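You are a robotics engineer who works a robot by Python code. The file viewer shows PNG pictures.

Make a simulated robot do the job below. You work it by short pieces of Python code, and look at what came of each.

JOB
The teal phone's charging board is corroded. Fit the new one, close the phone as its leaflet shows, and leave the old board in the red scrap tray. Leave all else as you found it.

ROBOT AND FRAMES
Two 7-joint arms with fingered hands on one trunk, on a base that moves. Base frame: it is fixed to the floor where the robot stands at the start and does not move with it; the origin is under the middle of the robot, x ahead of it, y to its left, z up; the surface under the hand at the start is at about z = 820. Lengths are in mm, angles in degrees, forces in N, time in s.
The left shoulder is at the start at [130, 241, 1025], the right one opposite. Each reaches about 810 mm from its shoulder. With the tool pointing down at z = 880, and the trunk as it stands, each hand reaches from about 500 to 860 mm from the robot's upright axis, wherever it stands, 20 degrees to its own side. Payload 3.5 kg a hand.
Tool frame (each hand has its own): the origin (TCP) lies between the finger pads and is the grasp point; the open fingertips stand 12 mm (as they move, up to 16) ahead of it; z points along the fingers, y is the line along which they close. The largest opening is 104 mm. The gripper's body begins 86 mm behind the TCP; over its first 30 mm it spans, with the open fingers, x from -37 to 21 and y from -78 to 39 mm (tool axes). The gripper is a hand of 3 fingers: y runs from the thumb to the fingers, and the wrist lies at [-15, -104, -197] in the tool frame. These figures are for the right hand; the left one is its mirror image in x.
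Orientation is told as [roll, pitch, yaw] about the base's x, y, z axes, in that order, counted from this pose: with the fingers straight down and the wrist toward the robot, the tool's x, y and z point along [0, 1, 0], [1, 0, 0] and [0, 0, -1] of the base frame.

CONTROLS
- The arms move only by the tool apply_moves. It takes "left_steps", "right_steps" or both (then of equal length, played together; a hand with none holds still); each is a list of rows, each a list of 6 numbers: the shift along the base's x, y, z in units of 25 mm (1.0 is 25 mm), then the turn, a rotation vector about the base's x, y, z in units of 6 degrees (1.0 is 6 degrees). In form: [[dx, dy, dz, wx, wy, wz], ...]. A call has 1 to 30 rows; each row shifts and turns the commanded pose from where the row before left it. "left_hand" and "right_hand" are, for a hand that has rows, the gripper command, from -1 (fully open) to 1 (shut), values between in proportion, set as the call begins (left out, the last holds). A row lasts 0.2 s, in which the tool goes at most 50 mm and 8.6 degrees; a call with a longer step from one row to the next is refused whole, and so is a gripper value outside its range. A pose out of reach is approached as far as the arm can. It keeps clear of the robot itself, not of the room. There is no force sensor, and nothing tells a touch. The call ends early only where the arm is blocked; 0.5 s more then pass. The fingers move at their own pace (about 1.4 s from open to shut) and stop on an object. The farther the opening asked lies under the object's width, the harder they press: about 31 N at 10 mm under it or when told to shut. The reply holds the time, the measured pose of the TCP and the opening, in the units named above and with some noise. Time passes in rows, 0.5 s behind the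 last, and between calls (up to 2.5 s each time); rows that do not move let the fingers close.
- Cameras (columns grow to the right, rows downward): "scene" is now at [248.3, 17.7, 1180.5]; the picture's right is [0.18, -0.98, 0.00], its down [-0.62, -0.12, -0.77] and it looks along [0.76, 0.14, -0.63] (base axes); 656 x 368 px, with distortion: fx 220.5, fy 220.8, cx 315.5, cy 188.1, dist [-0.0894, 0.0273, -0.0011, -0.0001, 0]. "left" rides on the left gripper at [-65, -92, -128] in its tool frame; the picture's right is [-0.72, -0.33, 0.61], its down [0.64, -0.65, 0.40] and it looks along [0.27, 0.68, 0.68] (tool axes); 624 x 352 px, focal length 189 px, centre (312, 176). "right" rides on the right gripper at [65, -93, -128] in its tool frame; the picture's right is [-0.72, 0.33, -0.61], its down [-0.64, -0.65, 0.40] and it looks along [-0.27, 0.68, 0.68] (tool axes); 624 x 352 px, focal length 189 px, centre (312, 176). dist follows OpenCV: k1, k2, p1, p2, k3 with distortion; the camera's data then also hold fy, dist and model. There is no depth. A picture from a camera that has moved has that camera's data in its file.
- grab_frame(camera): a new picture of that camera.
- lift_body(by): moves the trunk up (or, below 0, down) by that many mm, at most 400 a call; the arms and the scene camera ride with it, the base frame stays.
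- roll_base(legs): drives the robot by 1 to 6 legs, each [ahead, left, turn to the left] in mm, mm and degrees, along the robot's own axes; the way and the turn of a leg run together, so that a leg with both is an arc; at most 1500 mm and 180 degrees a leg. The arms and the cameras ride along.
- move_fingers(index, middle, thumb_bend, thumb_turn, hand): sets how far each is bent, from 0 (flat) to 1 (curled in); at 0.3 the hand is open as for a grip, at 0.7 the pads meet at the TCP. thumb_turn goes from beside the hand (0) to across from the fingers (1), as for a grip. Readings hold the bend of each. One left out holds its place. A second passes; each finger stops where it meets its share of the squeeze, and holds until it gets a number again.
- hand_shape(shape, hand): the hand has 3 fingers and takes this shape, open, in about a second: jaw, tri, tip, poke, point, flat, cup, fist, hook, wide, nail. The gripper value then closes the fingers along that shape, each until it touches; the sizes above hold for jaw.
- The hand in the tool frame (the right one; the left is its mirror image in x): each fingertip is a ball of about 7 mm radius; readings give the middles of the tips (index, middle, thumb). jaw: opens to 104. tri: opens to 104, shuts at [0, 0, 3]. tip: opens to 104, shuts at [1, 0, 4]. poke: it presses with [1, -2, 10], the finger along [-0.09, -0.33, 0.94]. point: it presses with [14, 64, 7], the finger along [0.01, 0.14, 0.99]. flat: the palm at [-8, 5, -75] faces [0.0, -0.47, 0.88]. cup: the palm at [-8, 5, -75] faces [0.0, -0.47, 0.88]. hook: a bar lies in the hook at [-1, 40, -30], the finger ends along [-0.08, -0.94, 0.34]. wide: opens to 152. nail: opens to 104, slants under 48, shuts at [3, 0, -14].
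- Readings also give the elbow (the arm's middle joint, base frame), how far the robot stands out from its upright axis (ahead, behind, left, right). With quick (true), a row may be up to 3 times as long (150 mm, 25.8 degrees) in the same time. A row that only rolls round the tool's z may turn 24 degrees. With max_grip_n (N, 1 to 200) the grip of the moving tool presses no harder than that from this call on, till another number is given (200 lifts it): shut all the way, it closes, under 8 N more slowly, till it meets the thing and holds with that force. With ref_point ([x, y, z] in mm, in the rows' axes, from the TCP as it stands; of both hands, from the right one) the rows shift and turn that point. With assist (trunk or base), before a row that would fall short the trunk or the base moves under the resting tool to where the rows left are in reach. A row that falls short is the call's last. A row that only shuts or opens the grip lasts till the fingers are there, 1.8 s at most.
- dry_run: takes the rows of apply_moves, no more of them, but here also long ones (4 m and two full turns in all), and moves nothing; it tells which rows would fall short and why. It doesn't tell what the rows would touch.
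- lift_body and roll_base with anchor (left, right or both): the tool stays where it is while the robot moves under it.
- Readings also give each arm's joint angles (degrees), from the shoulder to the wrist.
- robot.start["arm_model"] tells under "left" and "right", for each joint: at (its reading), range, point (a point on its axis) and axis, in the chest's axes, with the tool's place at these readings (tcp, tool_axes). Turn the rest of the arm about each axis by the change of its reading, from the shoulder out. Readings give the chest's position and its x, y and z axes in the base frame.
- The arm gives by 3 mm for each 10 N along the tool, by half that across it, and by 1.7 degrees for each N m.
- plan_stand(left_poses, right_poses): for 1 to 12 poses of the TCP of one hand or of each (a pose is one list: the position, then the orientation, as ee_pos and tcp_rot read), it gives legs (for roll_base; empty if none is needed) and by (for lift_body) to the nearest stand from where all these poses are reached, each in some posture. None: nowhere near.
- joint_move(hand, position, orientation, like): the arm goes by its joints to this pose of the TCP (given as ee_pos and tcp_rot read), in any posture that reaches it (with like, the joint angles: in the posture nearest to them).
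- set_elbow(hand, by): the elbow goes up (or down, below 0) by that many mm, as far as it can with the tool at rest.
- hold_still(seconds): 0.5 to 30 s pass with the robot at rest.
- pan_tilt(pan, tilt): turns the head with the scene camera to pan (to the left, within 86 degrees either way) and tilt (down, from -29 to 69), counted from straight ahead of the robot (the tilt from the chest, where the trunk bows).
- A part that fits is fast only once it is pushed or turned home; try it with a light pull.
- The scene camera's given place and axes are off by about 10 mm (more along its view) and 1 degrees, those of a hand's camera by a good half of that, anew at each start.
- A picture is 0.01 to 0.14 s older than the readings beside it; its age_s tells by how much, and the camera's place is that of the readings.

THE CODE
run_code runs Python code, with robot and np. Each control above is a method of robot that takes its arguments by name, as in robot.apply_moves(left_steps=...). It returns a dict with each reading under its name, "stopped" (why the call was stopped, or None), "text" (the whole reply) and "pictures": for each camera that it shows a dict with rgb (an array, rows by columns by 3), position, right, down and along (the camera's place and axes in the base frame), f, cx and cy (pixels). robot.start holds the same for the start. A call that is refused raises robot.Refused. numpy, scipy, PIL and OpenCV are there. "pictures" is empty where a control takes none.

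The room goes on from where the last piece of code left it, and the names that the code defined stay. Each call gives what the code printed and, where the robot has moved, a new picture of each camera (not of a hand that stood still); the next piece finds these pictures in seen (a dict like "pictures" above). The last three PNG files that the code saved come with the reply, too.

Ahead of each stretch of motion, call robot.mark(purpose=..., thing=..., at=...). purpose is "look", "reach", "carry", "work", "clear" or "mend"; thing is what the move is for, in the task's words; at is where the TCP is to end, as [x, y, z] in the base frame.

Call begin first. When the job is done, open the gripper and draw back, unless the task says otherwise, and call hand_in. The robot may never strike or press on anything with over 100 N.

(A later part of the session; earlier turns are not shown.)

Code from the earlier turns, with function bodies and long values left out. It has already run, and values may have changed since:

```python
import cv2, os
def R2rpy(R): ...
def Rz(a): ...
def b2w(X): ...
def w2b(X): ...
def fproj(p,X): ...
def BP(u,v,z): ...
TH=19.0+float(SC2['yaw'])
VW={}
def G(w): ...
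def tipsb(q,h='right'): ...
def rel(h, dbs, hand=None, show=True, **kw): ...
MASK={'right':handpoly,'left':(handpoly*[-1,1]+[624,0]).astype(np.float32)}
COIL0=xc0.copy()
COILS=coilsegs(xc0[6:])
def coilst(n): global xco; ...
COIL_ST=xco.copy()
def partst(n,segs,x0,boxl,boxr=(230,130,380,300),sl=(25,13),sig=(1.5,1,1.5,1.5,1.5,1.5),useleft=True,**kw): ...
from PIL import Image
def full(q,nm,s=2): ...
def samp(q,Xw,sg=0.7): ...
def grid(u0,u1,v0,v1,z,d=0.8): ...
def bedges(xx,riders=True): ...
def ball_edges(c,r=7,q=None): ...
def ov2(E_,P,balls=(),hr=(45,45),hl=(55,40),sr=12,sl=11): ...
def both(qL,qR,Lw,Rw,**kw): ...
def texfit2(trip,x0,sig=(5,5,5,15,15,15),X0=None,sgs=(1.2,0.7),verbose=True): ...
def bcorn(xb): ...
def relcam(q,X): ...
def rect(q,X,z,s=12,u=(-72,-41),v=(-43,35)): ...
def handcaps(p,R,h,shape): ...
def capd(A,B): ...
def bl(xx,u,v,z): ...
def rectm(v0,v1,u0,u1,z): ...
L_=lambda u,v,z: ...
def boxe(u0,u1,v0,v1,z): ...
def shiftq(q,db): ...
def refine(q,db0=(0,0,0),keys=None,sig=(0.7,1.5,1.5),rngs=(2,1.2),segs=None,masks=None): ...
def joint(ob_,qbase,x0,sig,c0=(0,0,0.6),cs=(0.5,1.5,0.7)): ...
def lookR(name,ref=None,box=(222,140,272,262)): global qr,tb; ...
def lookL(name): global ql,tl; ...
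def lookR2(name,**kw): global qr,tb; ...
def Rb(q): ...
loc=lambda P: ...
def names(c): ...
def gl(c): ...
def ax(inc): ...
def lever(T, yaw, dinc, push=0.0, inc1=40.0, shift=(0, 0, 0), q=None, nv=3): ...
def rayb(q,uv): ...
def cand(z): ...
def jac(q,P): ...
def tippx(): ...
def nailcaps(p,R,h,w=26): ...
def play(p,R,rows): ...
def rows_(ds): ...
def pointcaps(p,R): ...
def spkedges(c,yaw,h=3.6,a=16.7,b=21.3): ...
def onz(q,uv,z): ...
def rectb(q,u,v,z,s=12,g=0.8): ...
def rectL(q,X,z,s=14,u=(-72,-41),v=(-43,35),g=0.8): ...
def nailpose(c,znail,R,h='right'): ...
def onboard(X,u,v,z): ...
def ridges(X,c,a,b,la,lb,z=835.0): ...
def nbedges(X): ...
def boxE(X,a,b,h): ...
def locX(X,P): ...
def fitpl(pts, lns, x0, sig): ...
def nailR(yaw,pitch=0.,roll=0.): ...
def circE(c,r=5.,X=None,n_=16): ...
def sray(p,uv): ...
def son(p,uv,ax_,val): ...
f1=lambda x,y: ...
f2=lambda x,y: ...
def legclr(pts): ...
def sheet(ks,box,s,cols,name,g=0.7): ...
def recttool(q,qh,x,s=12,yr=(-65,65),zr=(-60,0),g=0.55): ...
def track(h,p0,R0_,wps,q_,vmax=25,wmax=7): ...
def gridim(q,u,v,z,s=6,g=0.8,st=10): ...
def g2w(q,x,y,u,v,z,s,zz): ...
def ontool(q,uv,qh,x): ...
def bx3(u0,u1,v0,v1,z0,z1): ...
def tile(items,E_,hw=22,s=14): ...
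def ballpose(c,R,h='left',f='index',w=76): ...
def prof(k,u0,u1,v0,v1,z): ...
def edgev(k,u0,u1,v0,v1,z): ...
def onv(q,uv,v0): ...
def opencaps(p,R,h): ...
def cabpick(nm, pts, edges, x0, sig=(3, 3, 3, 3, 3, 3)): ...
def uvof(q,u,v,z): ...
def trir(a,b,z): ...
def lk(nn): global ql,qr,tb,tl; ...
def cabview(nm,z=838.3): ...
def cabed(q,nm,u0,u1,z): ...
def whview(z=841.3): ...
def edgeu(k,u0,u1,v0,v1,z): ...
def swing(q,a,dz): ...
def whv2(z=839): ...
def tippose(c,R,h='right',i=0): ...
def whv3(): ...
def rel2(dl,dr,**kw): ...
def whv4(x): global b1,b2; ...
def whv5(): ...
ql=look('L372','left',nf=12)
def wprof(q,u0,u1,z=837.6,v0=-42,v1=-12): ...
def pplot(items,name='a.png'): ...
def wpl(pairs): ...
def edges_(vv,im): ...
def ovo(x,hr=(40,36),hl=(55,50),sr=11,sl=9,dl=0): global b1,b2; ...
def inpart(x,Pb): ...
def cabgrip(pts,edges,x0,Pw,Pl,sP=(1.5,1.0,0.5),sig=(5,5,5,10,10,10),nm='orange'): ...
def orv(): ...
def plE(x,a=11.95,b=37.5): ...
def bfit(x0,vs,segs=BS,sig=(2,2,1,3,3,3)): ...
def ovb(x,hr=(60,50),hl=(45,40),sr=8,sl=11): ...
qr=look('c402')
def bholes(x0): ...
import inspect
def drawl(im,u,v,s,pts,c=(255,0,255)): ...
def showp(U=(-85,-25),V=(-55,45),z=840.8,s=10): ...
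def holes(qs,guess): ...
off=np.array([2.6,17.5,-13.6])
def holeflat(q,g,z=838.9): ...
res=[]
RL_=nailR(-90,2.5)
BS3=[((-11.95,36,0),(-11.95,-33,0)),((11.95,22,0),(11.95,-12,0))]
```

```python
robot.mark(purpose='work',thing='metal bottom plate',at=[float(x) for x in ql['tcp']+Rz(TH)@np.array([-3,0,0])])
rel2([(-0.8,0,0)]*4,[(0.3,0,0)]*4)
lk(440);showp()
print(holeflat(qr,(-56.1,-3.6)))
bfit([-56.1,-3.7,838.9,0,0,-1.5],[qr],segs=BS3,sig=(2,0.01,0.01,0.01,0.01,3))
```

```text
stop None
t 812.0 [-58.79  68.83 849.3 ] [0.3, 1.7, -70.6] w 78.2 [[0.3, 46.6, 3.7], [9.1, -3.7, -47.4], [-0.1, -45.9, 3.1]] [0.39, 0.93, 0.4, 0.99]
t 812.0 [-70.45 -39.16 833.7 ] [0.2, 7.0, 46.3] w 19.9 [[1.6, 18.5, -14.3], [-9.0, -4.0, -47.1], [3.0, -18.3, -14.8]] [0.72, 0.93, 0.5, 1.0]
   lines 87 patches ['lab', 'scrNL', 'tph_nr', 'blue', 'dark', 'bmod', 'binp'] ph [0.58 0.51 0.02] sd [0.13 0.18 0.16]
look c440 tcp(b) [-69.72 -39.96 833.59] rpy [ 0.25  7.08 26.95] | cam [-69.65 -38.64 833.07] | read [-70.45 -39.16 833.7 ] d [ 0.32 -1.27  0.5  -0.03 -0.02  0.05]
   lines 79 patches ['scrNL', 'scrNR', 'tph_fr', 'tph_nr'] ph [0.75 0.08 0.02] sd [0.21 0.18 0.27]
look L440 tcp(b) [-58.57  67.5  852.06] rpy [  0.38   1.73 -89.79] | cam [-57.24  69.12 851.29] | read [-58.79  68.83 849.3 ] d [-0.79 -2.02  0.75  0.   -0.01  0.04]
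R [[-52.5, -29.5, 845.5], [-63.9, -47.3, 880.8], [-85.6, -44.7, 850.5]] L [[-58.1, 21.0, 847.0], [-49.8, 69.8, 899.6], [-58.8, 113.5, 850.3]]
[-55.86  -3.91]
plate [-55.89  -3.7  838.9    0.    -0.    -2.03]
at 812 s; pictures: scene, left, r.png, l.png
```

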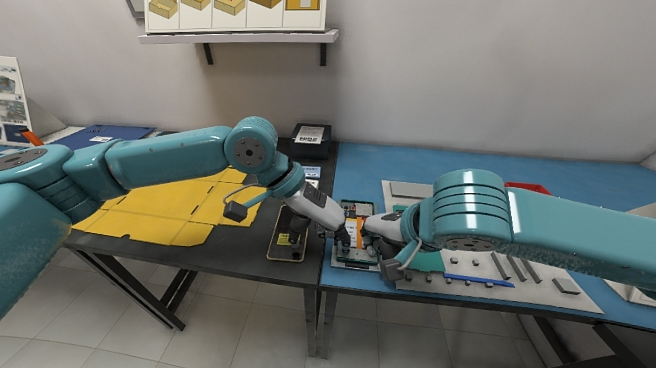

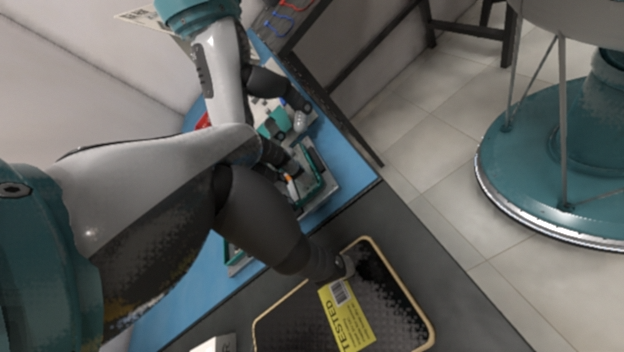

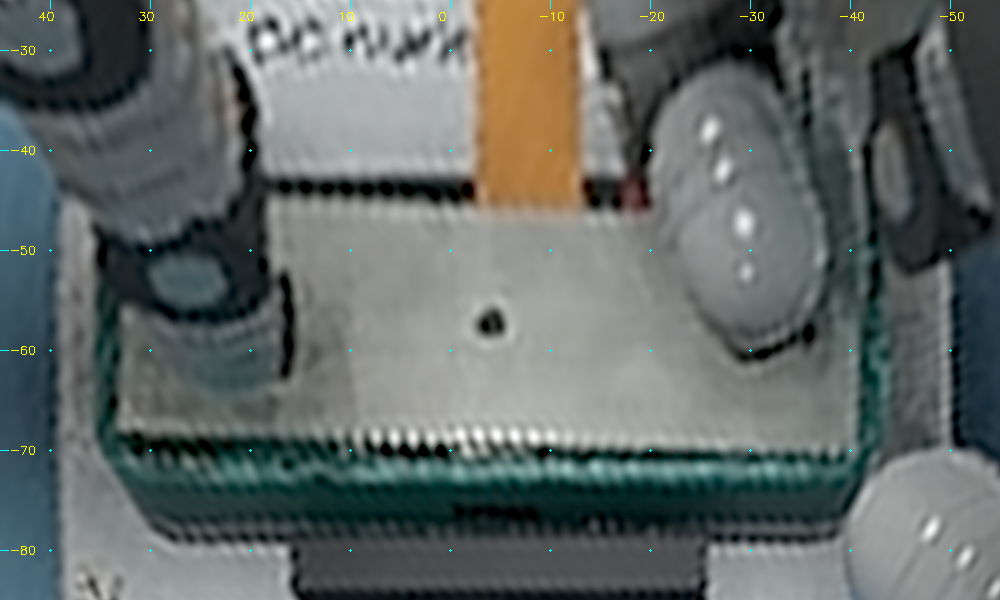

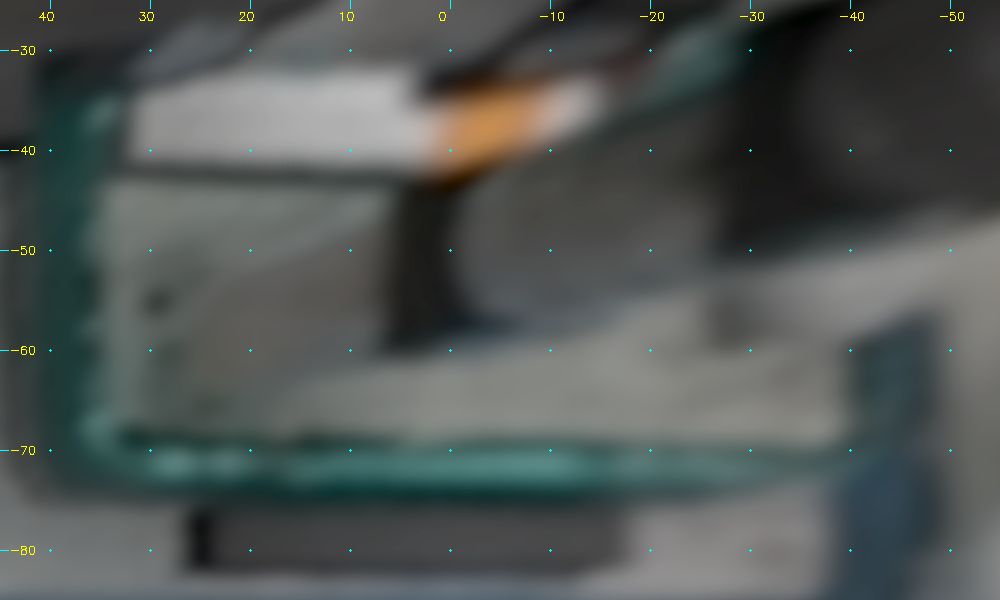

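```python
RL_=nailR(-90,2.5)
for c in [(-45,23,851),(-36,23,851),(-36,23,845)]: print(capd(nailcaps(qr['tcp'],qr['Rt'],'right',20),opencaps(ballpose(c,RL_),RL_,'left')))
RR=nailR(10,8,0);pR=b2w(np.array([-55.5,-31,851.]))-RR@off
for c in [(-45,23,851),(-36,23,851),(-36,23,845)]: print(capd(nailcaps(pR,RR,'right',20),opencaps(ballpose(c,RL_),RL_,'left')))
```

```text
(np.float64(-0.2), 2, 2)
(np.float64(-7.4), 2, 2)
(np.float64(-5.4), 1, 2)
(np.float64(8.5), 2, 2)
(np.float64(2.5), 2, 1)
(np.float64(2.4), 1, 1)
at 812 s; pictures: none, as the robot has not moved
```

```python
RL_=nailR(-90,2.5)
RR=nailR(8,2,0)
both(ql,qr,[(ballpose((-57,22,854),RL_),RL_),(ballpose((-35.5,22,853),RL_),RL_),(ballpose((-35.5,22,847.5),RL_),RL_)],[(qr['tcp']+[0,0,14.],qr['Rt']),(BP(-45,-85,864) if False else b2w(np.array([-45,-85,864.])),RR)],vL=7,vR=14,wR=5,fL=2,right_hand=G(20),mark=('work','metal bottom plate','left'))
lk(441);showp(U=(-80,-20))
print(holeflat(qr,(-55,28.2)),holeflat(qr,(-56.1,-3.6)),holeflat(qr,(-57.1,-35.6)))
```

```text
t 814.1 stopped None
  left [593.4, 221.3, 849.3] [-0.1, 3.1, -71.1] w 77.1 nail q [106.0, 34.8, -82.6, 103.7, 101.8, -64.6, -21.3]
  right [637.5, 75.8, 862.4] [-0.3, 2.3, 27.2] w 22.1 nail q [102.8, 39.2, -76.2, 128.2, 59.4, -92.7, 74.4]
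   lines 184 patches ['lab', 'scrNL', 'scrNR', 'tph_nr', 'blue', 'red', 'dark', 'pcb', 'bLi', 'bmod', 'binp'] ph [0.57 0.61 0.04] sd [0.14 0.1  0.1 ]
look c441 tcp(b) [-43.19 -85.62 862.62] rpy [-0.33  2.43  7.96] | cam [-43.9  -86.26 862.47] | read [-42.86 -84.81 862.4 ] d [0.51 0.8  0.19 0.01 0.02 0.01]
   lines 97 patches ['scrNL', 'scrNR', 'tph_fr', 'tph_nr'] ph [0.75 0.08 0.02] sd [0.21 0.15 0.25]
look L441 tcp(b) [-36.63  66.77 851.34] rpy [ -0.13   3.18 -90.27] | cam [-35.14  68.51 849.7 ] | read [-36.52  67.09 849.3 ] d [-0.95 -2.21  1.61 -0.01 -0.02  0.07]
R [[-25.6, -80.2, 876.4], [-44.0, -94.5, 909.9], [-61.1, -85.0, 878.2]] L [[-37.3, 22.6, 845.5], [-27.4, 67.8, 898.9], [-36.5, 112.8, 850.8]]
[-54.67  28.28] [-55.85  -3.56] [-56.91 -35.62]
at 814 s; pictures: scene, right, left, r.png, l.png
```

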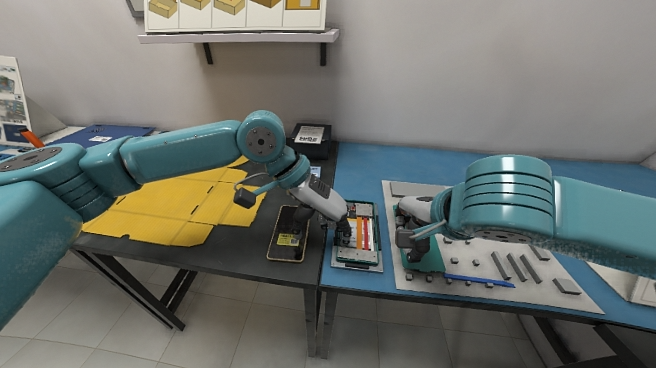

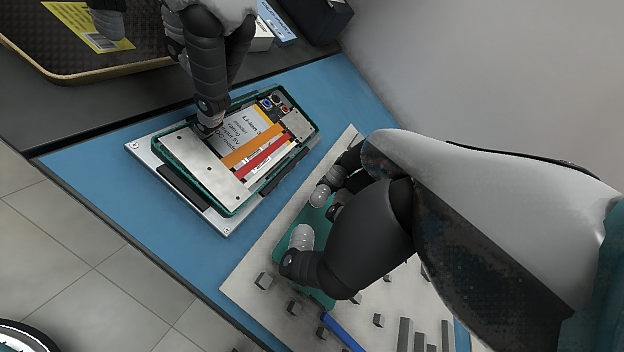

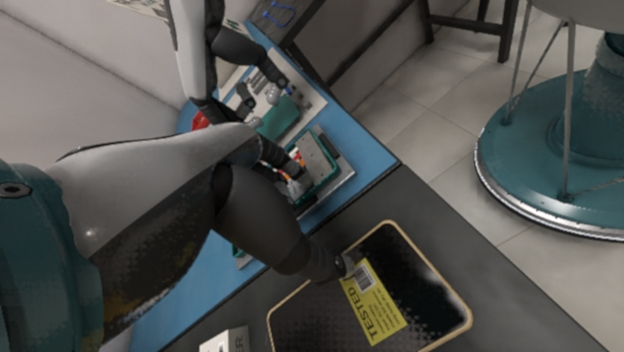

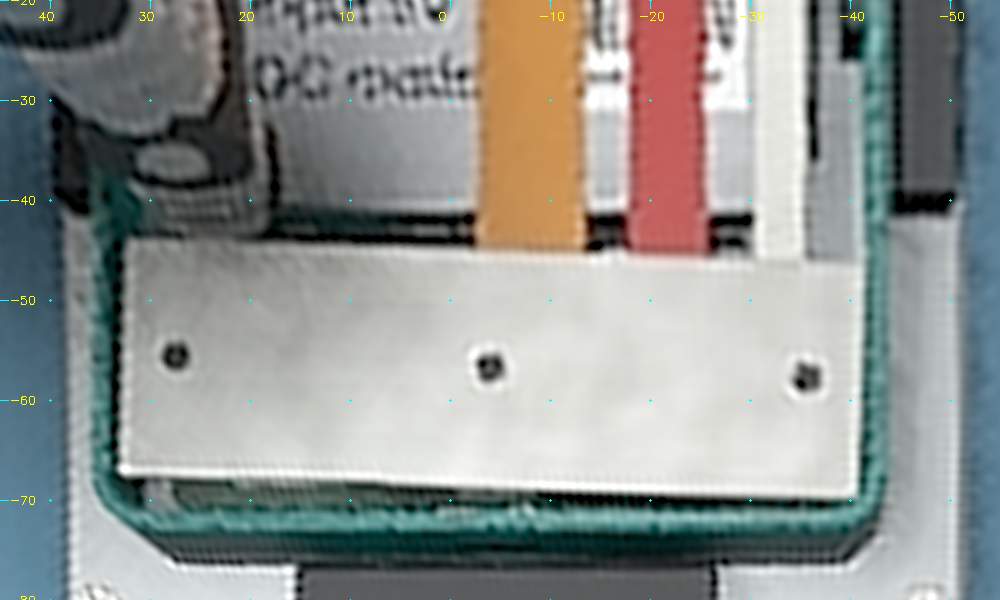

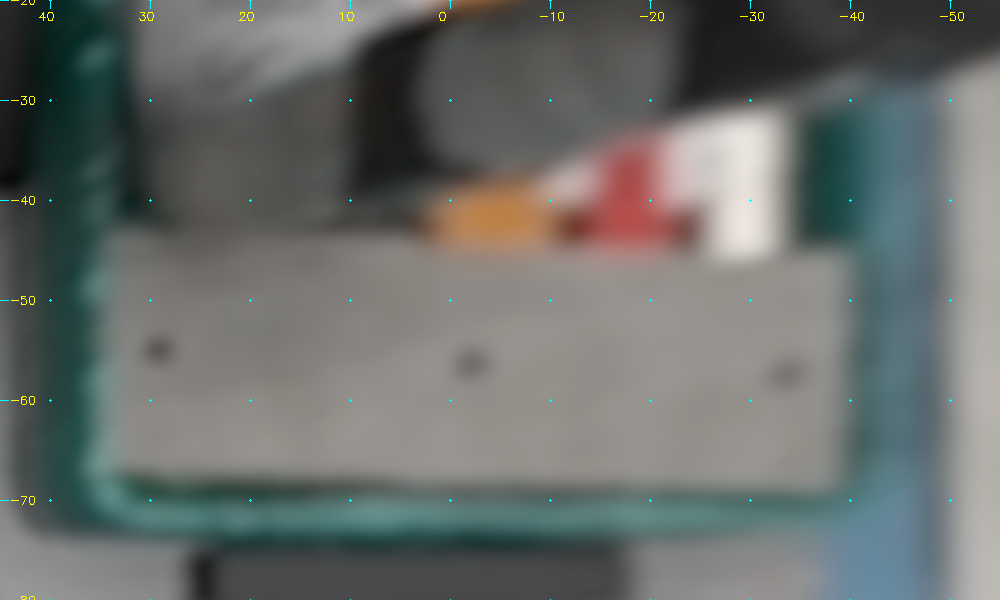

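```python
robot.mark(purpose='work',thing='metal bottom plate',at=[float(x) for x in ql['tcp']+Rz(TH)@np.array([-4.2,0,-0.6])])
rel('left',[(-0.8,0,-0.6),(-1.0,0,0),(-0.9,0,0),(-0.8,0,0),(-0.7,0,0)])
lk(442);showp(U=(-80,-20))
print(holeflat(qr,(-55,28.2)),holeflat(qr,(-56.1,-3.6)),holeflat(qr,(-57.1,-35.6)))
```

```text
t 815.1 stop None [-38.39  67.21 848.8 ] [0.0, 2.9, -70.9] w 77.7 [[-0.5, 44.4, 3.4], [9.1, -3.7, -47.4], [-0.1, -45.9, 3.1]]
   lines 180 patches ['lab', 'scrNL', 'scrNR', 'tph_nr', 'blue', 'red', 'dark', 'bLi', 'bmod', 'binp'] ph [ 0.22  0.32 -0.03] sd [0.15 0.11 0.11]
look c442 tcp(b) [-43.23 -85.48 862.32] rpy [-0.31  2.45  7.99] | cam [-43.91 -86.13 862.23] | read [-42.92 -84.68 862.1 ] d [0.48 0.76 0.13 0.02 0.02 0.02]
   lines 100 patches ['scrNL', 'scrNR', 'tph_fr', 'tph_nr'] ph [0.75 0.08 0.02] sd [0.2  0.15 0.25]
look L442 tcp(b) [-39.21  65.64 850.89] rpy [  0.06   2.99 -90.12] | cam [-38.97  67.34 850.14] | read [-38.39  67.21 848.8 ] d [ 0.28 -1.79  0.77  0.02  0.    0.05]
R [[-25.6, -80.1, 876.1], [-44.0, -94.4, 909.6], [-61.1, -84.9, 877.9]] L [[-39.8, 21.5, 845.2], [-30.2, 66.8, 898.4], [-39.2, 111.6, 850.2]]
[-55.32  27.7 ] [-56.22  -4.21] [-57.13 -36.06]
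at 815 s; pictures: scene, r.png, l.png
```

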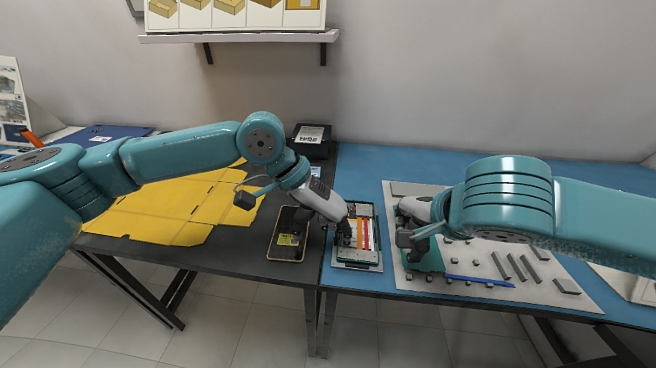

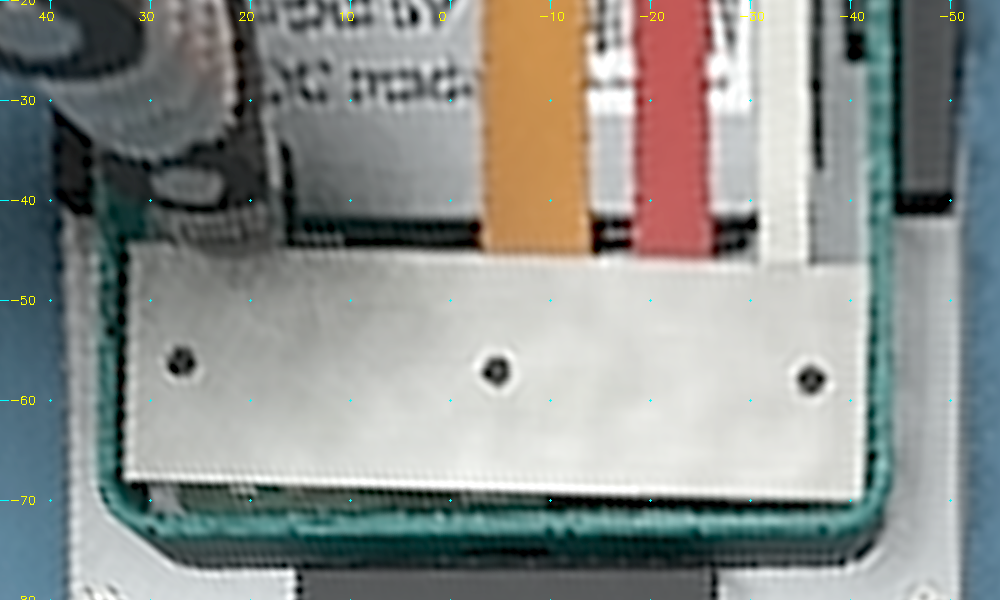

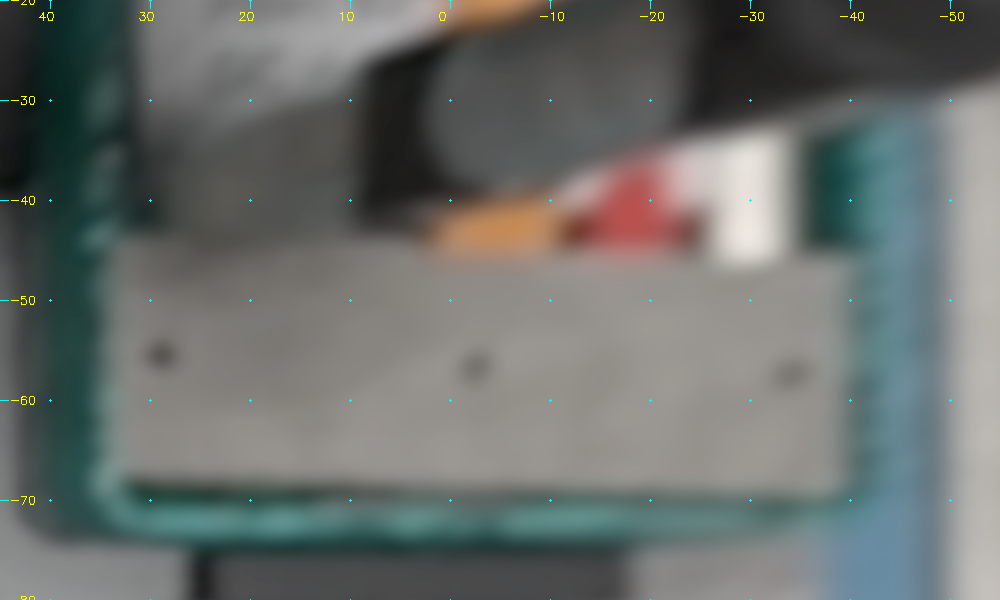

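```python
robot.mark(purpose='work',thing='metal bottom plate',at=[float(x) for x in ql['tcp']+Rz(TH)@np.array([-1.6,0,0])])
rel('left',[(-0.8,0,0),(-0.8,0,0)])
lk(443);showp(U=(-80,-20))
print(holeflat(qr,(-55,28.2)),holeflat(qr,(-56.1,-3.6)),holeflat(qr,(-57.1,-35.6)))
```

```text
t 816.0 stop None [-40.7   68.77 849.  ] [0.0, 3.0, -70.8] w 74.8 [[2.0, 45.5, 3.0], [9.1, -3.7, -47.4], [-0.1, -45.9, 3.1]]
   lines 179 patches ['lab', 'scrNL', 'scrNR', 'tph_nr', 'blue', 'red', 'dark', 'pcb', 'bLi', 'bmod'] ph [-0.05  0.27 -0.04] sd [0.15 0.1  0.11]
look c443 tcp(b) [-42.95 -85.58 862.11] rpy [-0.32  2.47  7.97] | cam [-43.6  -86.28 862.09] | read [-42.54 -84.82 862.  ] d [0.42 0.82 0.05 0.02 0.02 0.01]
   lines 100 patches ['scrNL', 'tph_fr', 'tph_nr'] ph [0.75 0.08 0.02] sd [0.22 0.15 0.25]
look L443 tcp(b) [-40.43  66.45 850.35] rpy [ -0.01   3.1  -89.98] | cam [-39.9   67.67 848.54] | read [-40.7   68.77 849.  ] d [-0.16 -1.52  1.86  0.03  0.01  0.09]
R [[-25.3, -80.2, 875.9], [-43.7, -94.5, 909.4], [-60.8, -85.0, 877.7]] L [[-38.4, 21.2, 844.9], [-31.3, 67.6, 897.9], [-40.5, 112.5, 849.7]]
[-55.56  27.55] [-56.48  -4.22] [-57.39 -36.37]
at 816 s; pictures: scene, left, r.png, l.png
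```

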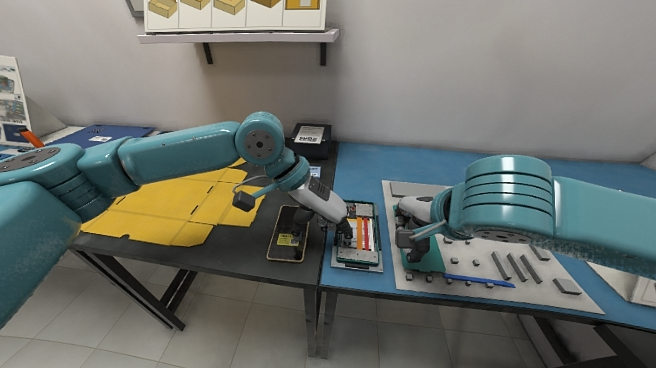

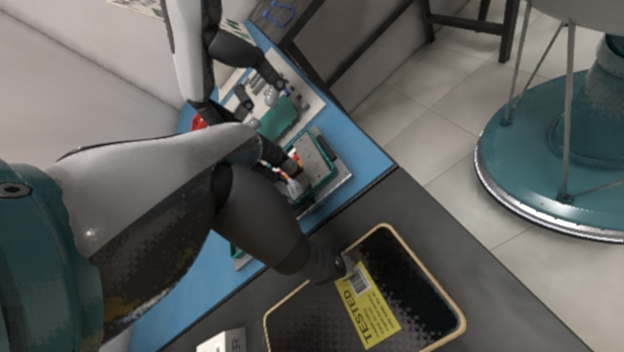

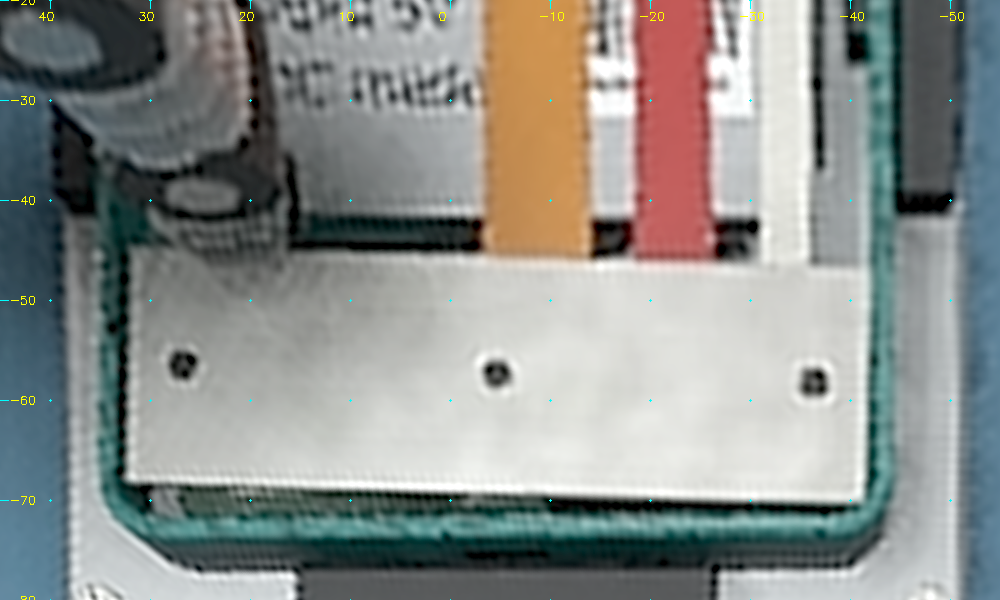

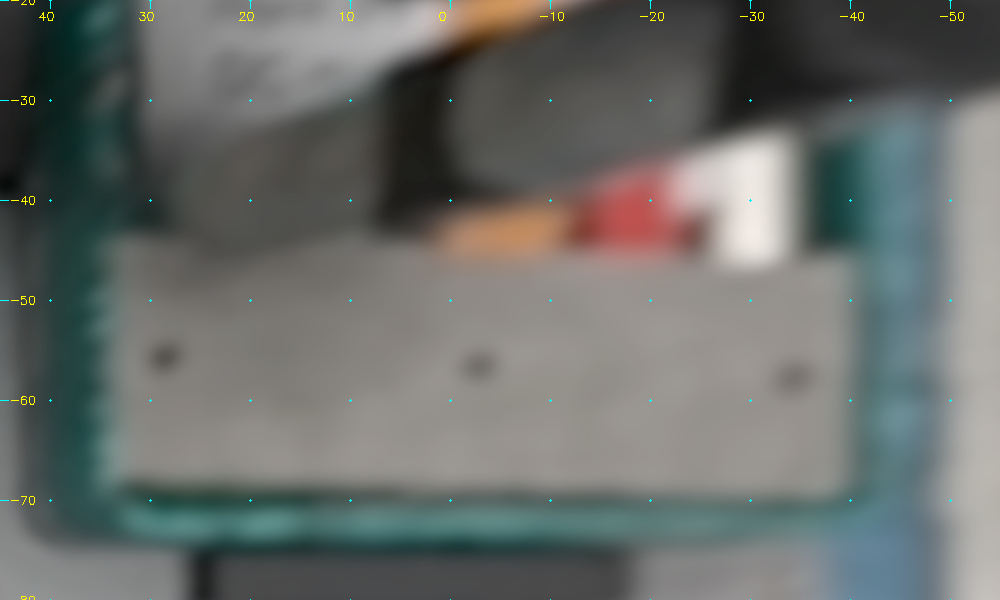

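```python
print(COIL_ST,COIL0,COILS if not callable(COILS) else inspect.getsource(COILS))
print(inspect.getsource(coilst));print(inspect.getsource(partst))
# saved views that see the coil's stand
c=b2w(np.array([78,-227.2,834.]));cand=[]
for k,q in VW.items():
    try:
        h='left' if k.startswith('L') else 'right'
        p=fproj(q,c[None])[0];d=np.linalg.norm(q['position']-c)
        if 10<p[0]<614 and 10<p[1]<342 and (c-q['position'])@q['along']>0 and d<260:
            m=MASK[h];ok=True
            try: ok=not m[int(p[1]),int(p[0])]
            except Exception: pass
            cand.append((k,int(d),p.round().tolist(),bool(ok)))
    except Exception as e: pass
print([x for x in cand if x[3]][-40:])
```

```text
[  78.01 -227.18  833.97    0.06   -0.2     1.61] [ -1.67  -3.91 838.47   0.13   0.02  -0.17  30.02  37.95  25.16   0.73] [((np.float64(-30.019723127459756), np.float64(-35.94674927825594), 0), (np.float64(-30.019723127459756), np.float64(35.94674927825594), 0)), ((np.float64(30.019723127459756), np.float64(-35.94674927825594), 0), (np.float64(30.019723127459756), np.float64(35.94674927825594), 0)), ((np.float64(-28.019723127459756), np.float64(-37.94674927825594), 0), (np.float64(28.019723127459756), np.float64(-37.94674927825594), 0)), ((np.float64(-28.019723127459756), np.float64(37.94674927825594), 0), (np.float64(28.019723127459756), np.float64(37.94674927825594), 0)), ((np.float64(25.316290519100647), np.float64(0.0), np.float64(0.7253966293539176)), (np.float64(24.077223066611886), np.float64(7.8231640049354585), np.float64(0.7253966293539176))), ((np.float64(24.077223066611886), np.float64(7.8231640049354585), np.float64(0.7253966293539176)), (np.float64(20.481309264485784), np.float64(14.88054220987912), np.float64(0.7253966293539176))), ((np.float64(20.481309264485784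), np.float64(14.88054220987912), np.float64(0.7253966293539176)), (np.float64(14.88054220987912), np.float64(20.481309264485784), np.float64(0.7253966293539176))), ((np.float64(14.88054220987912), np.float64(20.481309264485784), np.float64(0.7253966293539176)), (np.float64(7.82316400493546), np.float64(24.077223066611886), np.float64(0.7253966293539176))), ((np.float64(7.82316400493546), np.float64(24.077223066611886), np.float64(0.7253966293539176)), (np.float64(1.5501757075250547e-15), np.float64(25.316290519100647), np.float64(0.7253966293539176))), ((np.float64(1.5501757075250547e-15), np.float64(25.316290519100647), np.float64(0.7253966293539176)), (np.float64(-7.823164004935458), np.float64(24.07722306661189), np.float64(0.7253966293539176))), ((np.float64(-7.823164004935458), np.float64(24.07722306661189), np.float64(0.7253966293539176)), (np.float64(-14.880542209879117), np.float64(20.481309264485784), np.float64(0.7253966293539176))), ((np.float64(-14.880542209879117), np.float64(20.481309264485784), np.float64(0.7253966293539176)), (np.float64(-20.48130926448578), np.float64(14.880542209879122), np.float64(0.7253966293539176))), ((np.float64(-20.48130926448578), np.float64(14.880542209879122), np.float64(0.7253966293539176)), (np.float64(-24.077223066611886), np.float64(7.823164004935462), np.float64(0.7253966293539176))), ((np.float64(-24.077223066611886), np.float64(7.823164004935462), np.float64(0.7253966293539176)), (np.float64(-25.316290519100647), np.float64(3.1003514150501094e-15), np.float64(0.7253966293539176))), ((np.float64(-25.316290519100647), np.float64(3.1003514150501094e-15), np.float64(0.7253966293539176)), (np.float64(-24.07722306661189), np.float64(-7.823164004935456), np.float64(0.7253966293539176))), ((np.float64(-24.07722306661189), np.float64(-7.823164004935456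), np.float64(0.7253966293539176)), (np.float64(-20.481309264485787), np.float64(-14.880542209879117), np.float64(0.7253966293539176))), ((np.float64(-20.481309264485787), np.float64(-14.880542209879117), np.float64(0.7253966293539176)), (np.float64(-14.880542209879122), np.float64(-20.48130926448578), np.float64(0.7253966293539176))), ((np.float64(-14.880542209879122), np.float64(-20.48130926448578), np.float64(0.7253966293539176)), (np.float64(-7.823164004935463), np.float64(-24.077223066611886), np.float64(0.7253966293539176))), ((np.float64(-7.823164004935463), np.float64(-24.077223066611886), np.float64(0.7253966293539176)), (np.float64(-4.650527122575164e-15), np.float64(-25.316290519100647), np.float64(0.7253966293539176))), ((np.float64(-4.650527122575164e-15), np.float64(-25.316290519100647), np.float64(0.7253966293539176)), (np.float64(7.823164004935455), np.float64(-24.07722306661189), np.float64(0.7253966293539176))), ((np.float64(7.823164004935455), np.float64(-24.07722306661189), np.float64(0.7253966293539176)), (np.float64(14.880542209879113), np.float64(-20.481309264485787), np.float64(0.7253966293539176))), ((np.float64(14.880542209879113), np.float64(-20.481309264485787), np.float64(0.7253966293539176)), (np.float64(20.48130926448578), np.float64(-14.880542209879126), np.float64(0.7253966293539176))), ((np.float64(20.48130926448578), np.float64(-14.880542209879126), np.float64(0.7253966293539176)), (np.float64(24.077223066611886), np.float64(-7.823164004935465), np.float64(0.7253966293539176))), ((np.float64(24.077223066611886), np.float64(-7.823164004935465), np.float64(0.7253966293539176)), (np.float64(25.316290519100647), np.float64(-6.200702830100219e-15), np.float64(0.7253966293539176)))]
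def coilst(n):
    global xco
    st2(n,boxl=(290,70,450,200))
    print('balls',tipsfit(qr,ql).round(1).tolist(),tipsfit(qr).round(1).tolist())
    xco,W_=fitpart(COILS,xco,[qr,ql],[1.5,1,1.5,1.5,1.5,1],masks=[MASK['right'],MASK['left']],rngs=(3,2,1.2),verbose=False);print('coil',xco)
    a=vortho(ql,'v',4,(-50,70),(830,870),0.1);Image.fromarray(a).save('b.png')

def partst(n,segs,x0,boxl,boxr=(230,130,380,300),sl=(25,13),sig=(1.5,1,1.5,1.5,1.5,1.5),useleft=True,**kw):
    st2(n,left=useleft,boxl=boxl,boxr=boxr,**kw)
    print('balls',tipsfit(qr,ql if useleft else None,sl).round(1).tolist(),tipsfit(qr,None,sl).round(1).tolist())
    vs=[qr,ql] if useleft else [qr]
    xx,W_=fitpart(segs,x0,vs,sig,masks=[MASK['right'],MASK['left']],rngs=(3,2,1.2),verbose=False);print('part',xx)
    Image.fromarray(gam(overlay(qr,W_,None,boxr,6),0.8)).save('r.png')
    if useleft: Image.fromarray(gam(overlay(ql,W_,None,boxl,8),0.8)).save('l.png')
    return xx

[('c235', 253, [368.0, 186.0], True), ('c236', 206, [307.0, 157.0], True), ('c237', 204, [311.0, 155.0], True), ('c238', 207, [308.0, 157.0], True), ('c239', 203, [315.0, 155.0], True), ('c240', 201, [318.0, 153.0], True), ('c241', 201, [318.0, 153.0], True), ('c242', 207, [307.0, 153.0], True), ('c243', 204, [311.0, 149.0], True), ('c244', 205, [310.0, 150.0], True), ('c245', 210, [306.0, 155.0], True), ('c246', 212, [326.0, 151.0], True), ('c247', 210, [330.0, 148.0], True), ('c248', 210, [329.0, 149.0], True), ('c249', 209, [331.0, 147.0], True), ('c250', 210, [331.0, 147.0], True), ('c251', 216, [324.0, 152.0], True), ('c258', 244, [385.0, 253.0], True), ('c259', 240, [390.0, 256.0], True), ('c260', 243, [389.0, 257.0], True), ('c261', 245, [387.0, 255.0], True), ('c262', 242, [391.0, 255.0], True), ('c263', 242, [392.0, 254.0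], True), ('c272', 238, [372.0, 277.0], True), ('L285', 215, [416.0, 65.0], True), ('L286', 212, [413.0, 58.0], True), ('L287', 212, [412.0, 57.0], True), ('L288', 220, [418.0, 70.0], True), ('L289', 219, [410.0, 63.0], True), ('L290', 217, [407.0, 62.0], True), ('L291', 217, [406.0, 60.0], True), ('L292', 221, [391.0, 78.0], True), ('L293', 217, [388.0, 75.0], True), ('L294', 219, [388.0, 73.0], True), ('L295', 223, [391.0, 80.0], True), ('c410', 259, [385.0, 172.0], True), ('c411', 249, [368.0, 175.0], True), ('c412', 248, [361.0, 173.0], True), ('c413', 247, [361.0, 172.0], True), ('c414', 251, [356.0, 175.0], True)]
at 816 s; pictures: none, as the robot has not moved
```

```python
ims=[gridim(VW[k],(25,130),(-285,-170),834,s=5,g=0.7) for k in ('c240','c250')]
Image.fromarray(np.hstack(ims)).save('r.png')
cand=[]
for k,q in VW.items():
    try:
        i=int(''.join(ch for ch in k if ch.isdigit()))
        if i>75 or k.startswith('L'): continue
        p=fproj(q,c[None])[0];d=np.linalg.norm(q['position']-c)
        if 10<p[0]<614 and 10<p[1]<342 and (c-q['position'])@q['along']>0 and d<420 and not MASK['right'][int(p[1]),int(p[0])]: cand.append((k,int(d)))
    except Exception as e: pass
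print(cand)
cand.sort(key=lambda x:x[1])
ims=[gridim(VW[k],(25,130),(-285,-170),833.2,s=4,g=0.7) for k,_ in cand[:6]]
for im,(k,_) in zip(ims,cand): cv2.putText(im,k,(200,400),0,0.7,(255,0,0),2)
while len(ims)<6: ims.append(np.zeros_like(ims[0]))
Image.fromarray(np.vstack([np.hstack(ims[:3]),np.hstack(ims[3:6])])).save('l.png')
```

```text
[]
Traceback (most recent call last):
  File "code750", line 15, in <module>
    while len(ims)<6: ims.append(np.zeros_like(ims[0]))
                                               ~~~^^^
IndexError: list index out of range
at 816 s; pictures: r.png
```

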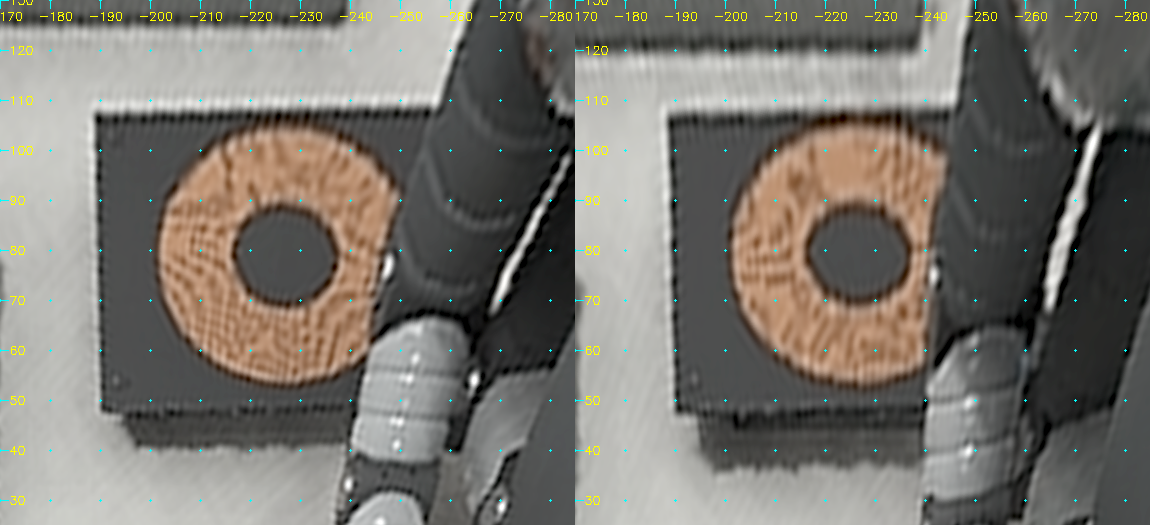

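```python
c=b2w(np.array([78,-227.2,834.]));cand=[]
ks=list(VW.keys());print(ks[:70])
for k in ks[:140]:
    q=VW[k]
    try:
        p=fproj(q,c[None])[0];d=np.linalg.norm(q['position']-c)
        H,W_=np.asarray(q['rgb']).shape[:2]
        if 10<p[0]<W_-10 and 10<p[1]<H-10 and (c-q['position'])@q['along']>0: cand.append((k,int(d),p.round().tolist()))
    except Exception as e: print(k,e)
print(cand)
```

```text
['R6b', 'c1', 'c1b', 'c2', 'c2b', 'c3', 'c3b', 'c4', 'c5', 'c6', 'c7', 'c8', 'c9', 'c10', 'c11', 'l1', 'c12', 'l2', 'l3', 'c13', 'c14', 'c15', 'c16', 'l4', 'c17', 'l5', 'c18', 'c19', 'c20', 'l6', 'c21', 'l7', 'c22', 'l8', 'c23', 'l9', 'c24', 'l10', 'c25', 'c26', 'c27', 'c28', 'c29', 'c30', 'c31', 'c32', 'c33', 'c34', 'c35', 'c36', 'c37', 'l11', 'c40', 'l12', 'c41', 'l13', 'c42', 'l14', 'c43', 'l15', 'c44', 'l16', 'c45', 'l17', 'c46', 'c47', 'l18', 'c48', 'l19', 'c49']
[('l1', 466, [264.0, 176.0]), ('l2', 448, [259.0, 171.0]), ('l3', 445, [259.0, 170.0]), ('l4', 445, [259.0, 171.0]), ('l5', 433, [261.0, 208.0]), ('l6', 428, [261.0, 207.0]), ('l7', 426, [260.0, 205.0]), ('l8', 424, [261.0, 205.0]), ('l9', 425, [264.0, 201.0]), ('l10', 425, [264.0, 202.0]), ('l11', 373, [282.0, 144.0]), ('l12', 362, [272.0, 135.0]), ('l13', 362, [273.0, 135.0]), ('l14', 362, [274.0, 135.0]), ('l15', 274, [260.0, 183.0]), ('c44', 224, [267.0, 226.0]), ('l16', 266, [255.0, 183.0]), ('c45', 224, [267.0, 226.0]), ('l17', 484, [288.0, 124.0]), ('c47', 386, [416.0, 235.0]), ('l18', 484, [288.0, 124.0]), ('c48', 355, [418.0, 266.0]), ('l19', 485, [288.0, 124.0]), ('c49', 348, [432.0, 265.0]), ('l20', 410, [284.0, 121.0]), ('c50', 348, [437.0, 266.0]), ('L50', 410, [282.0, 118.0]), ('c51', 348, [437.0, 266.0]), ('L51', 410, [282.0, 118.0]), ('c52', 348, [437.0, 266.0]), ('L52', 410, [282.0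, 118.0]), ('c53', 348, [437.0, 266.0]), ('L53', 409, [282.0, 118.0]), ('c54', 350, [434.0, 266.0]), ('L54', 409, [282.0, 118.0]), ('c55', 350, [436.0, 280.0]), ('L55', 478, [288.0, 121.0]), ('c56', 350, [440.0, 278.0]), ('L56', 478, [288.0, 121.0]), ('c57', 350, [441.0, 277.0]), ('L57', 478, [288.0, 121.0]), ('c58', 317, [381.0, 242.0]), ('L58', 443, [263.0, 137.0]), ('c59', 317, [381.0, 242.0]), ('L59', 440, [273.0, 119.0]), ('c60', 318, [381.0, 242.0]), ('L60', 439, [273.0, 118.0]), ('c61', 317, [381.0, 242.0]), ('L61', 423, [248.0, 184.0]), ('c62', 352, [434.0, 278.0]), ('L62', 414, [291.0, 124.0]), ('c63', 349, [439.0, 278.0]), ('L63', 414, [291.0, 124.0]), ('c64', 349, [442.0, 278.0]), ('L64', 414, [291.0, 124.0]), ('c65', 348, [442.0, 278.0]), ('L65', 414, [291.0, 124.0]), ('c66', 348, [441.0, 279.0]), ('L66', 414, [291.0, 124.0]), ('c67', 354, [431.0, 278.0]), ('L67', 414, [291.0, 124.0]), ('c68', 346, [439.0, 286.0]), ('L68', 414, [291.0, 124.0]), ('c69', 344, [443.0, 285.0]), ('L69', 414, [291.0, 124.0]), ('c70', 346, [437.0, 286.0]), ('L70', 414, [291.0, 124.0]), ('c71', 162, [313.0, 225.0]), ('c72', 172, [303.0, 230.0]), ('c73', 312, [431.0, 310.0]), ('L73', 414, [291.0, 124.0]), ('c74', 307, [439.0, 310.0]), ('L74', 414, [291.0, 124.0]), ('c75', 308, [439.0, 309.0]), ('L75', 414, [291.0, 124.0]), ('c76', 308, [439.0, 309.0]), ('L76', 414, [291.0, 124.0]), ('c77', 312, [437.0, 292.0]), ('L77', 414, [291.0, 124.0]), ('c78', 313, [436.0, 309.0]), ('L78', 414, [291.0, 124.0]), ('c79', 311, [443.0, 311.0]), ('L79', 414, [291.0, 124.0]), ('c80', 311, [442.0, 311.0]), ('L80', 414, [291.0, 124.0]), ('c81', 313, [442.0, 306.0]), ('L81', 414, [291.0, 124.0]), ('c82', 313, [442.0, 305.0]), ('L82', 430, [277.0, 120.0]), ('c83', 310, [435.0, 308.0]), ('L83', 424, [274.0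, 118.0]), ('c84', 310, [435.0, 308.0]), ('L84', 420, [277.0, 122.0]), ('c85', 307, [438.0, 309.0])]
at 816 s; pictures: none, as the robot has not moved
```

```python
kk=['c44','c45','c71','c72','l15','c58']
ims=[gridim(VW[k],(25,130),(-285,-170),833.2,s=4,g=0.7) for k in kk]
for im,k in zip(ims,kk): cv2.putText(im,k,(200,400),0,0.7,(255,0,0),2)
Image.fromarray(np.vstack([np.hstack(ims[:3]),np.hstack(ims[3:6])])).save('l.png')
for k in ('c68','c70','c71','c72'):
    q=VW[k];print(k,w2b(q['tcp']),R2rpy(Rz(-TH)@q['Rt']),q['state']['right_width'],q['state']['right_fingertips'])
```

```text
c68 [ 21.44   3.94 839.34] [ 0.34 -1.16  0.06] 54.4 [[0.3, 34.0, -9.5], [-9.2, -3.6, -46.8], [-0.2, -35.1, -11.3]]
c70 [ 22.3    3.41 842.08] [ 0.39 -1.11  0.04] 53.2 [[0.1, 31.9, -9.9], [-8.4, -3.1, -55.0], [-0.1, -33.0, -10.7]]
c71 [  77.05 -218.3   831.65] [ 3.6  -0.68  1.31] 52.6 [[0.1, 31.9, -9.9], [-9.1, -4.4, -52.8], [-0.1, -33.0, -10.7]]
c72 [  78.16 -218.77  845.12] [ 3.45 -0.75  1.27] 55.6 [[-0.5, 35.2, -8.1], [-8.2, -4.2, -48.0], [-0.1, -35.8, -8.7]]
at 816 s; pictures: l.png
```

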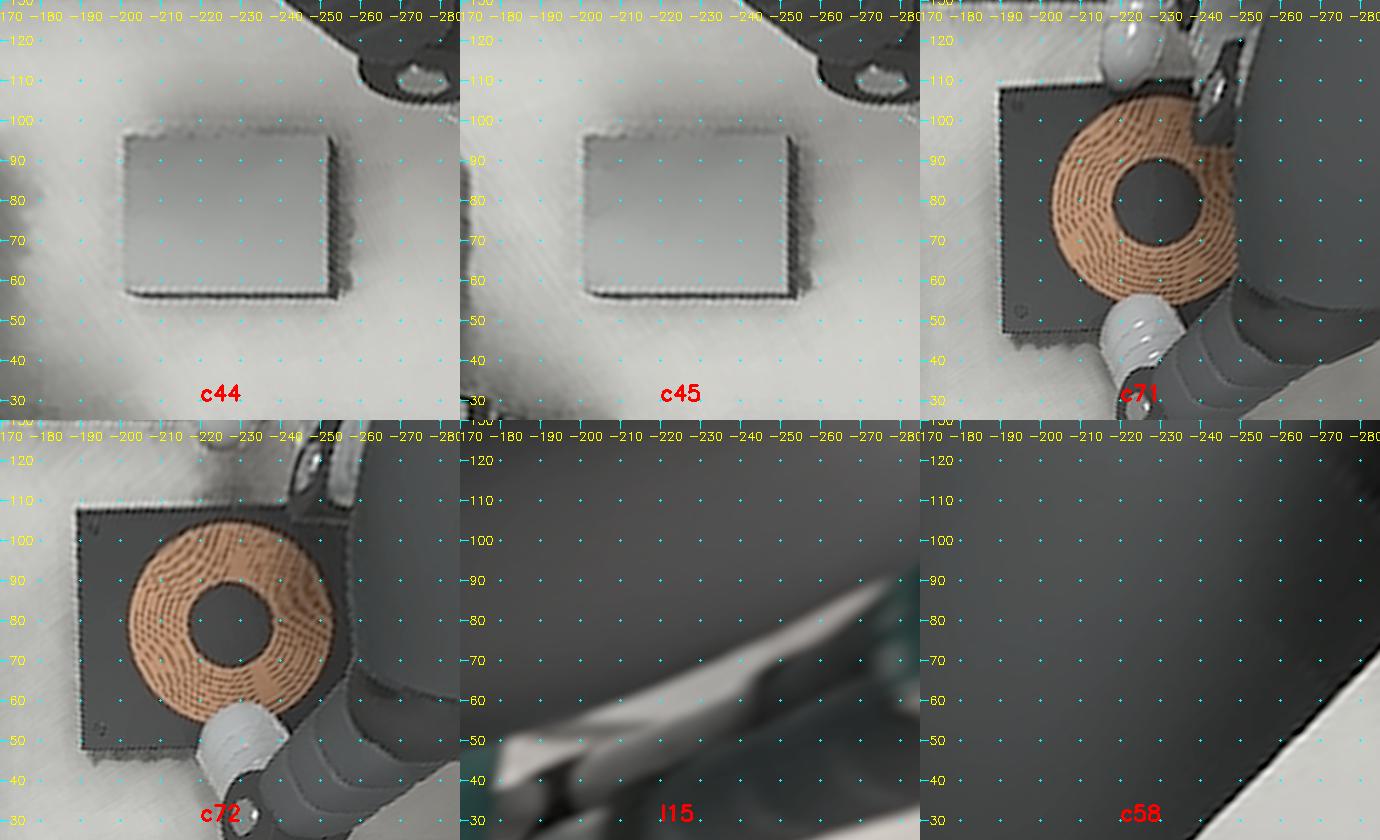

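```python
for i in range(55,73):
    q=VW.get('c%d'%i)
    if q is None or 'state' not in q: continue
    s=q['state'];print(i,w2b(q['tcp']).round(1),s['right_width'],s['right_fingertips'][0],s['right_fingertips'][2],tipsb(q)[[0,2]].round(1).tolist())
tab=[]
for k,q in VW.items():
    s=q.get('state')
    if not s: continue
    for h in ('right','left'):
        if s.get(h+'_shape','nail')=='nail' and 44<s[h+'_width']<72: tab.append((s[h+'_width'],s[h+'_fingertips'][0][1],s[h+'_fingertips'][0][2],s[h+'_fingertips'][2][1],s[h+'_fingertips'][2][2],h[0]))
print(sorted(set(tab))[::3])
```

```text
55 [ 14.    3.8 840.1] 53.3 [0.2, 32.6, -10.6] [0.1, -34.1, -10.3] [[46.4, 4.1, 851.2], [-20.2, 4.0, 849.9]]
56 [ 11.3   4.3 835.4] 54.6 [1.0, 34.1, -8.0] [-0.1, -35.2, -9.9] [[45.3, 5.3, 843.8], [-24.0, 4.2, 844.8]]
57 [ 10.2   5.  833.6] 35.2 [2.2, 23.1, -15.2] [1.8, -25.6, -14.7] [[33.0, 7.2, 849.2], [-15.7, 6.8, 847.9]]
58 [ -5.6 -73.7 878.4] 44.2 [1.2, 28.8, -14.8] [1.2, -29.3, -14.8] [[23.2, -72.5, 893.2], [-34.9, -72.6, 893.2]]
59 [ -5.6 -73.5 878.3] 44.2 [1.2, 28.8, -14.8] [1.2, -29.3, -14.8] [[23.2, -72.4, 893.1], [-34.9, -72.4, 893.1]]
60 [ -5.8 -73.5 878.3] 44.2 [1.2, 28.8, -14.8] [1.2, -29.3, -14.8] [[23.0, -72.4, 893.1], [-35.1, -72.4, 893.1]]
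61 [ -5.6 -73.5 878.3] 44.2 [1.2, 28.8, -14.8] [1.2, -29.3, -14.8] [[23.2, -72.4, 893.1], [-34.9, -72.4, 893.1]]
62 [ 11.9   3.2 843.7] 54.6 [-0.3, 34.4, -9.5] [0.0, -35.1, -10.4] [[46.4, 3.0, 852.9], [-23.1, 3.3, 854.4]]
63 [ 12.1   3.4 837.4] 54.0 [-0.2, 34.1, -10.1] [-0.1, -35.3, -11.2] [[46.3, 3.3, 847.2], [-23.1, 3.4, 848.9]]
64 [ 11.8   4.2 833.9] 53.4 [-0.2, 34.1, -10.1] [-0.1, -35.3, -11.2] [[46.0, 4.0, 843.6], [-23.4, 4.1, 845.5]]
65 [ 12.1   4.1 833.6] 53.0 [0.7, 32.1, -9.7] [-0.1, -34.5, -11.4] [[44.3, 4.9, 843.0], [-22.3, 4.0, 845.4]]
66 [ 12.8   3.4 835.3] 53.0 [0.2, 31.5, -10.9] [0.8, -32.9, -10.7] [[44.4, 3.7, 845.8], [-20.0, 4.3, 846.3]]
67 [ 11.6   4.1 848.6] 46.3 [0.2, 29.9, -13.0] [0.7, -31.7, -13.7] [[41.6, 4.4, 861.3], [-20.0, 4.9, 862.6]]
68 [ 21.4   3.9 839.3] 54.4 [0.3, 34.0, -9.5] [-0.2, -35.1, -11.3] [[55.2, 4.2, 849.5], [-13.9, 3.6, 849.9]]
69 [ 21.5   3.3 835.1] 53.1 [0.1, 31.9, -9.9] [-0.1, -33.0, -10.7] [[53.2, 3.4, 845.6], [-11.7, 3.1, 845.1]]
70 [ 22.3   3.4 842.1] 53.2 [0.1, 31.9, -9.9] [-0.1, -33.0, -10.7] [[54.0, 3.5, 852.6], [-10.9, 3.2, 852.1]]
71 [  77.1 -218.3  831.6] 52.6 [0.1, 31.9, -9.9] [-0.1, -33.0, -10.7] [[108.8, -218.1, 841.9], [44.0, -219.8, 841.9]]
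72 [  78.2 -218.8  845.1] 55.6 [-0.5, 35.2, -8.1] [-0.1, -35.8, -8.7] [[113.3, -219.0, 853.6], [42.3, -220.2, 853.3]]
[(44.2, 28.8, -14.8, -29.3, -14.8, 'r'), (51.3, 34.1, -10.7, -32.7, -12.9, 'r'), (52.6, 31.9, -9.9, -33.0, -10.7, 'r'), (53.1, 31.9, -9.9, -33.0, -10.7, 'r'), (53.4, 34.1, -10.1, -35.3, -11.2, 'r'), (54.4, 34.0, -9.5, -35.1, -11.3, 'r'), (55.6, 35.2, -8.1, -35.8, -8.7, 'r')]
at 816 s; pictures: none, as the robot has not moved
```

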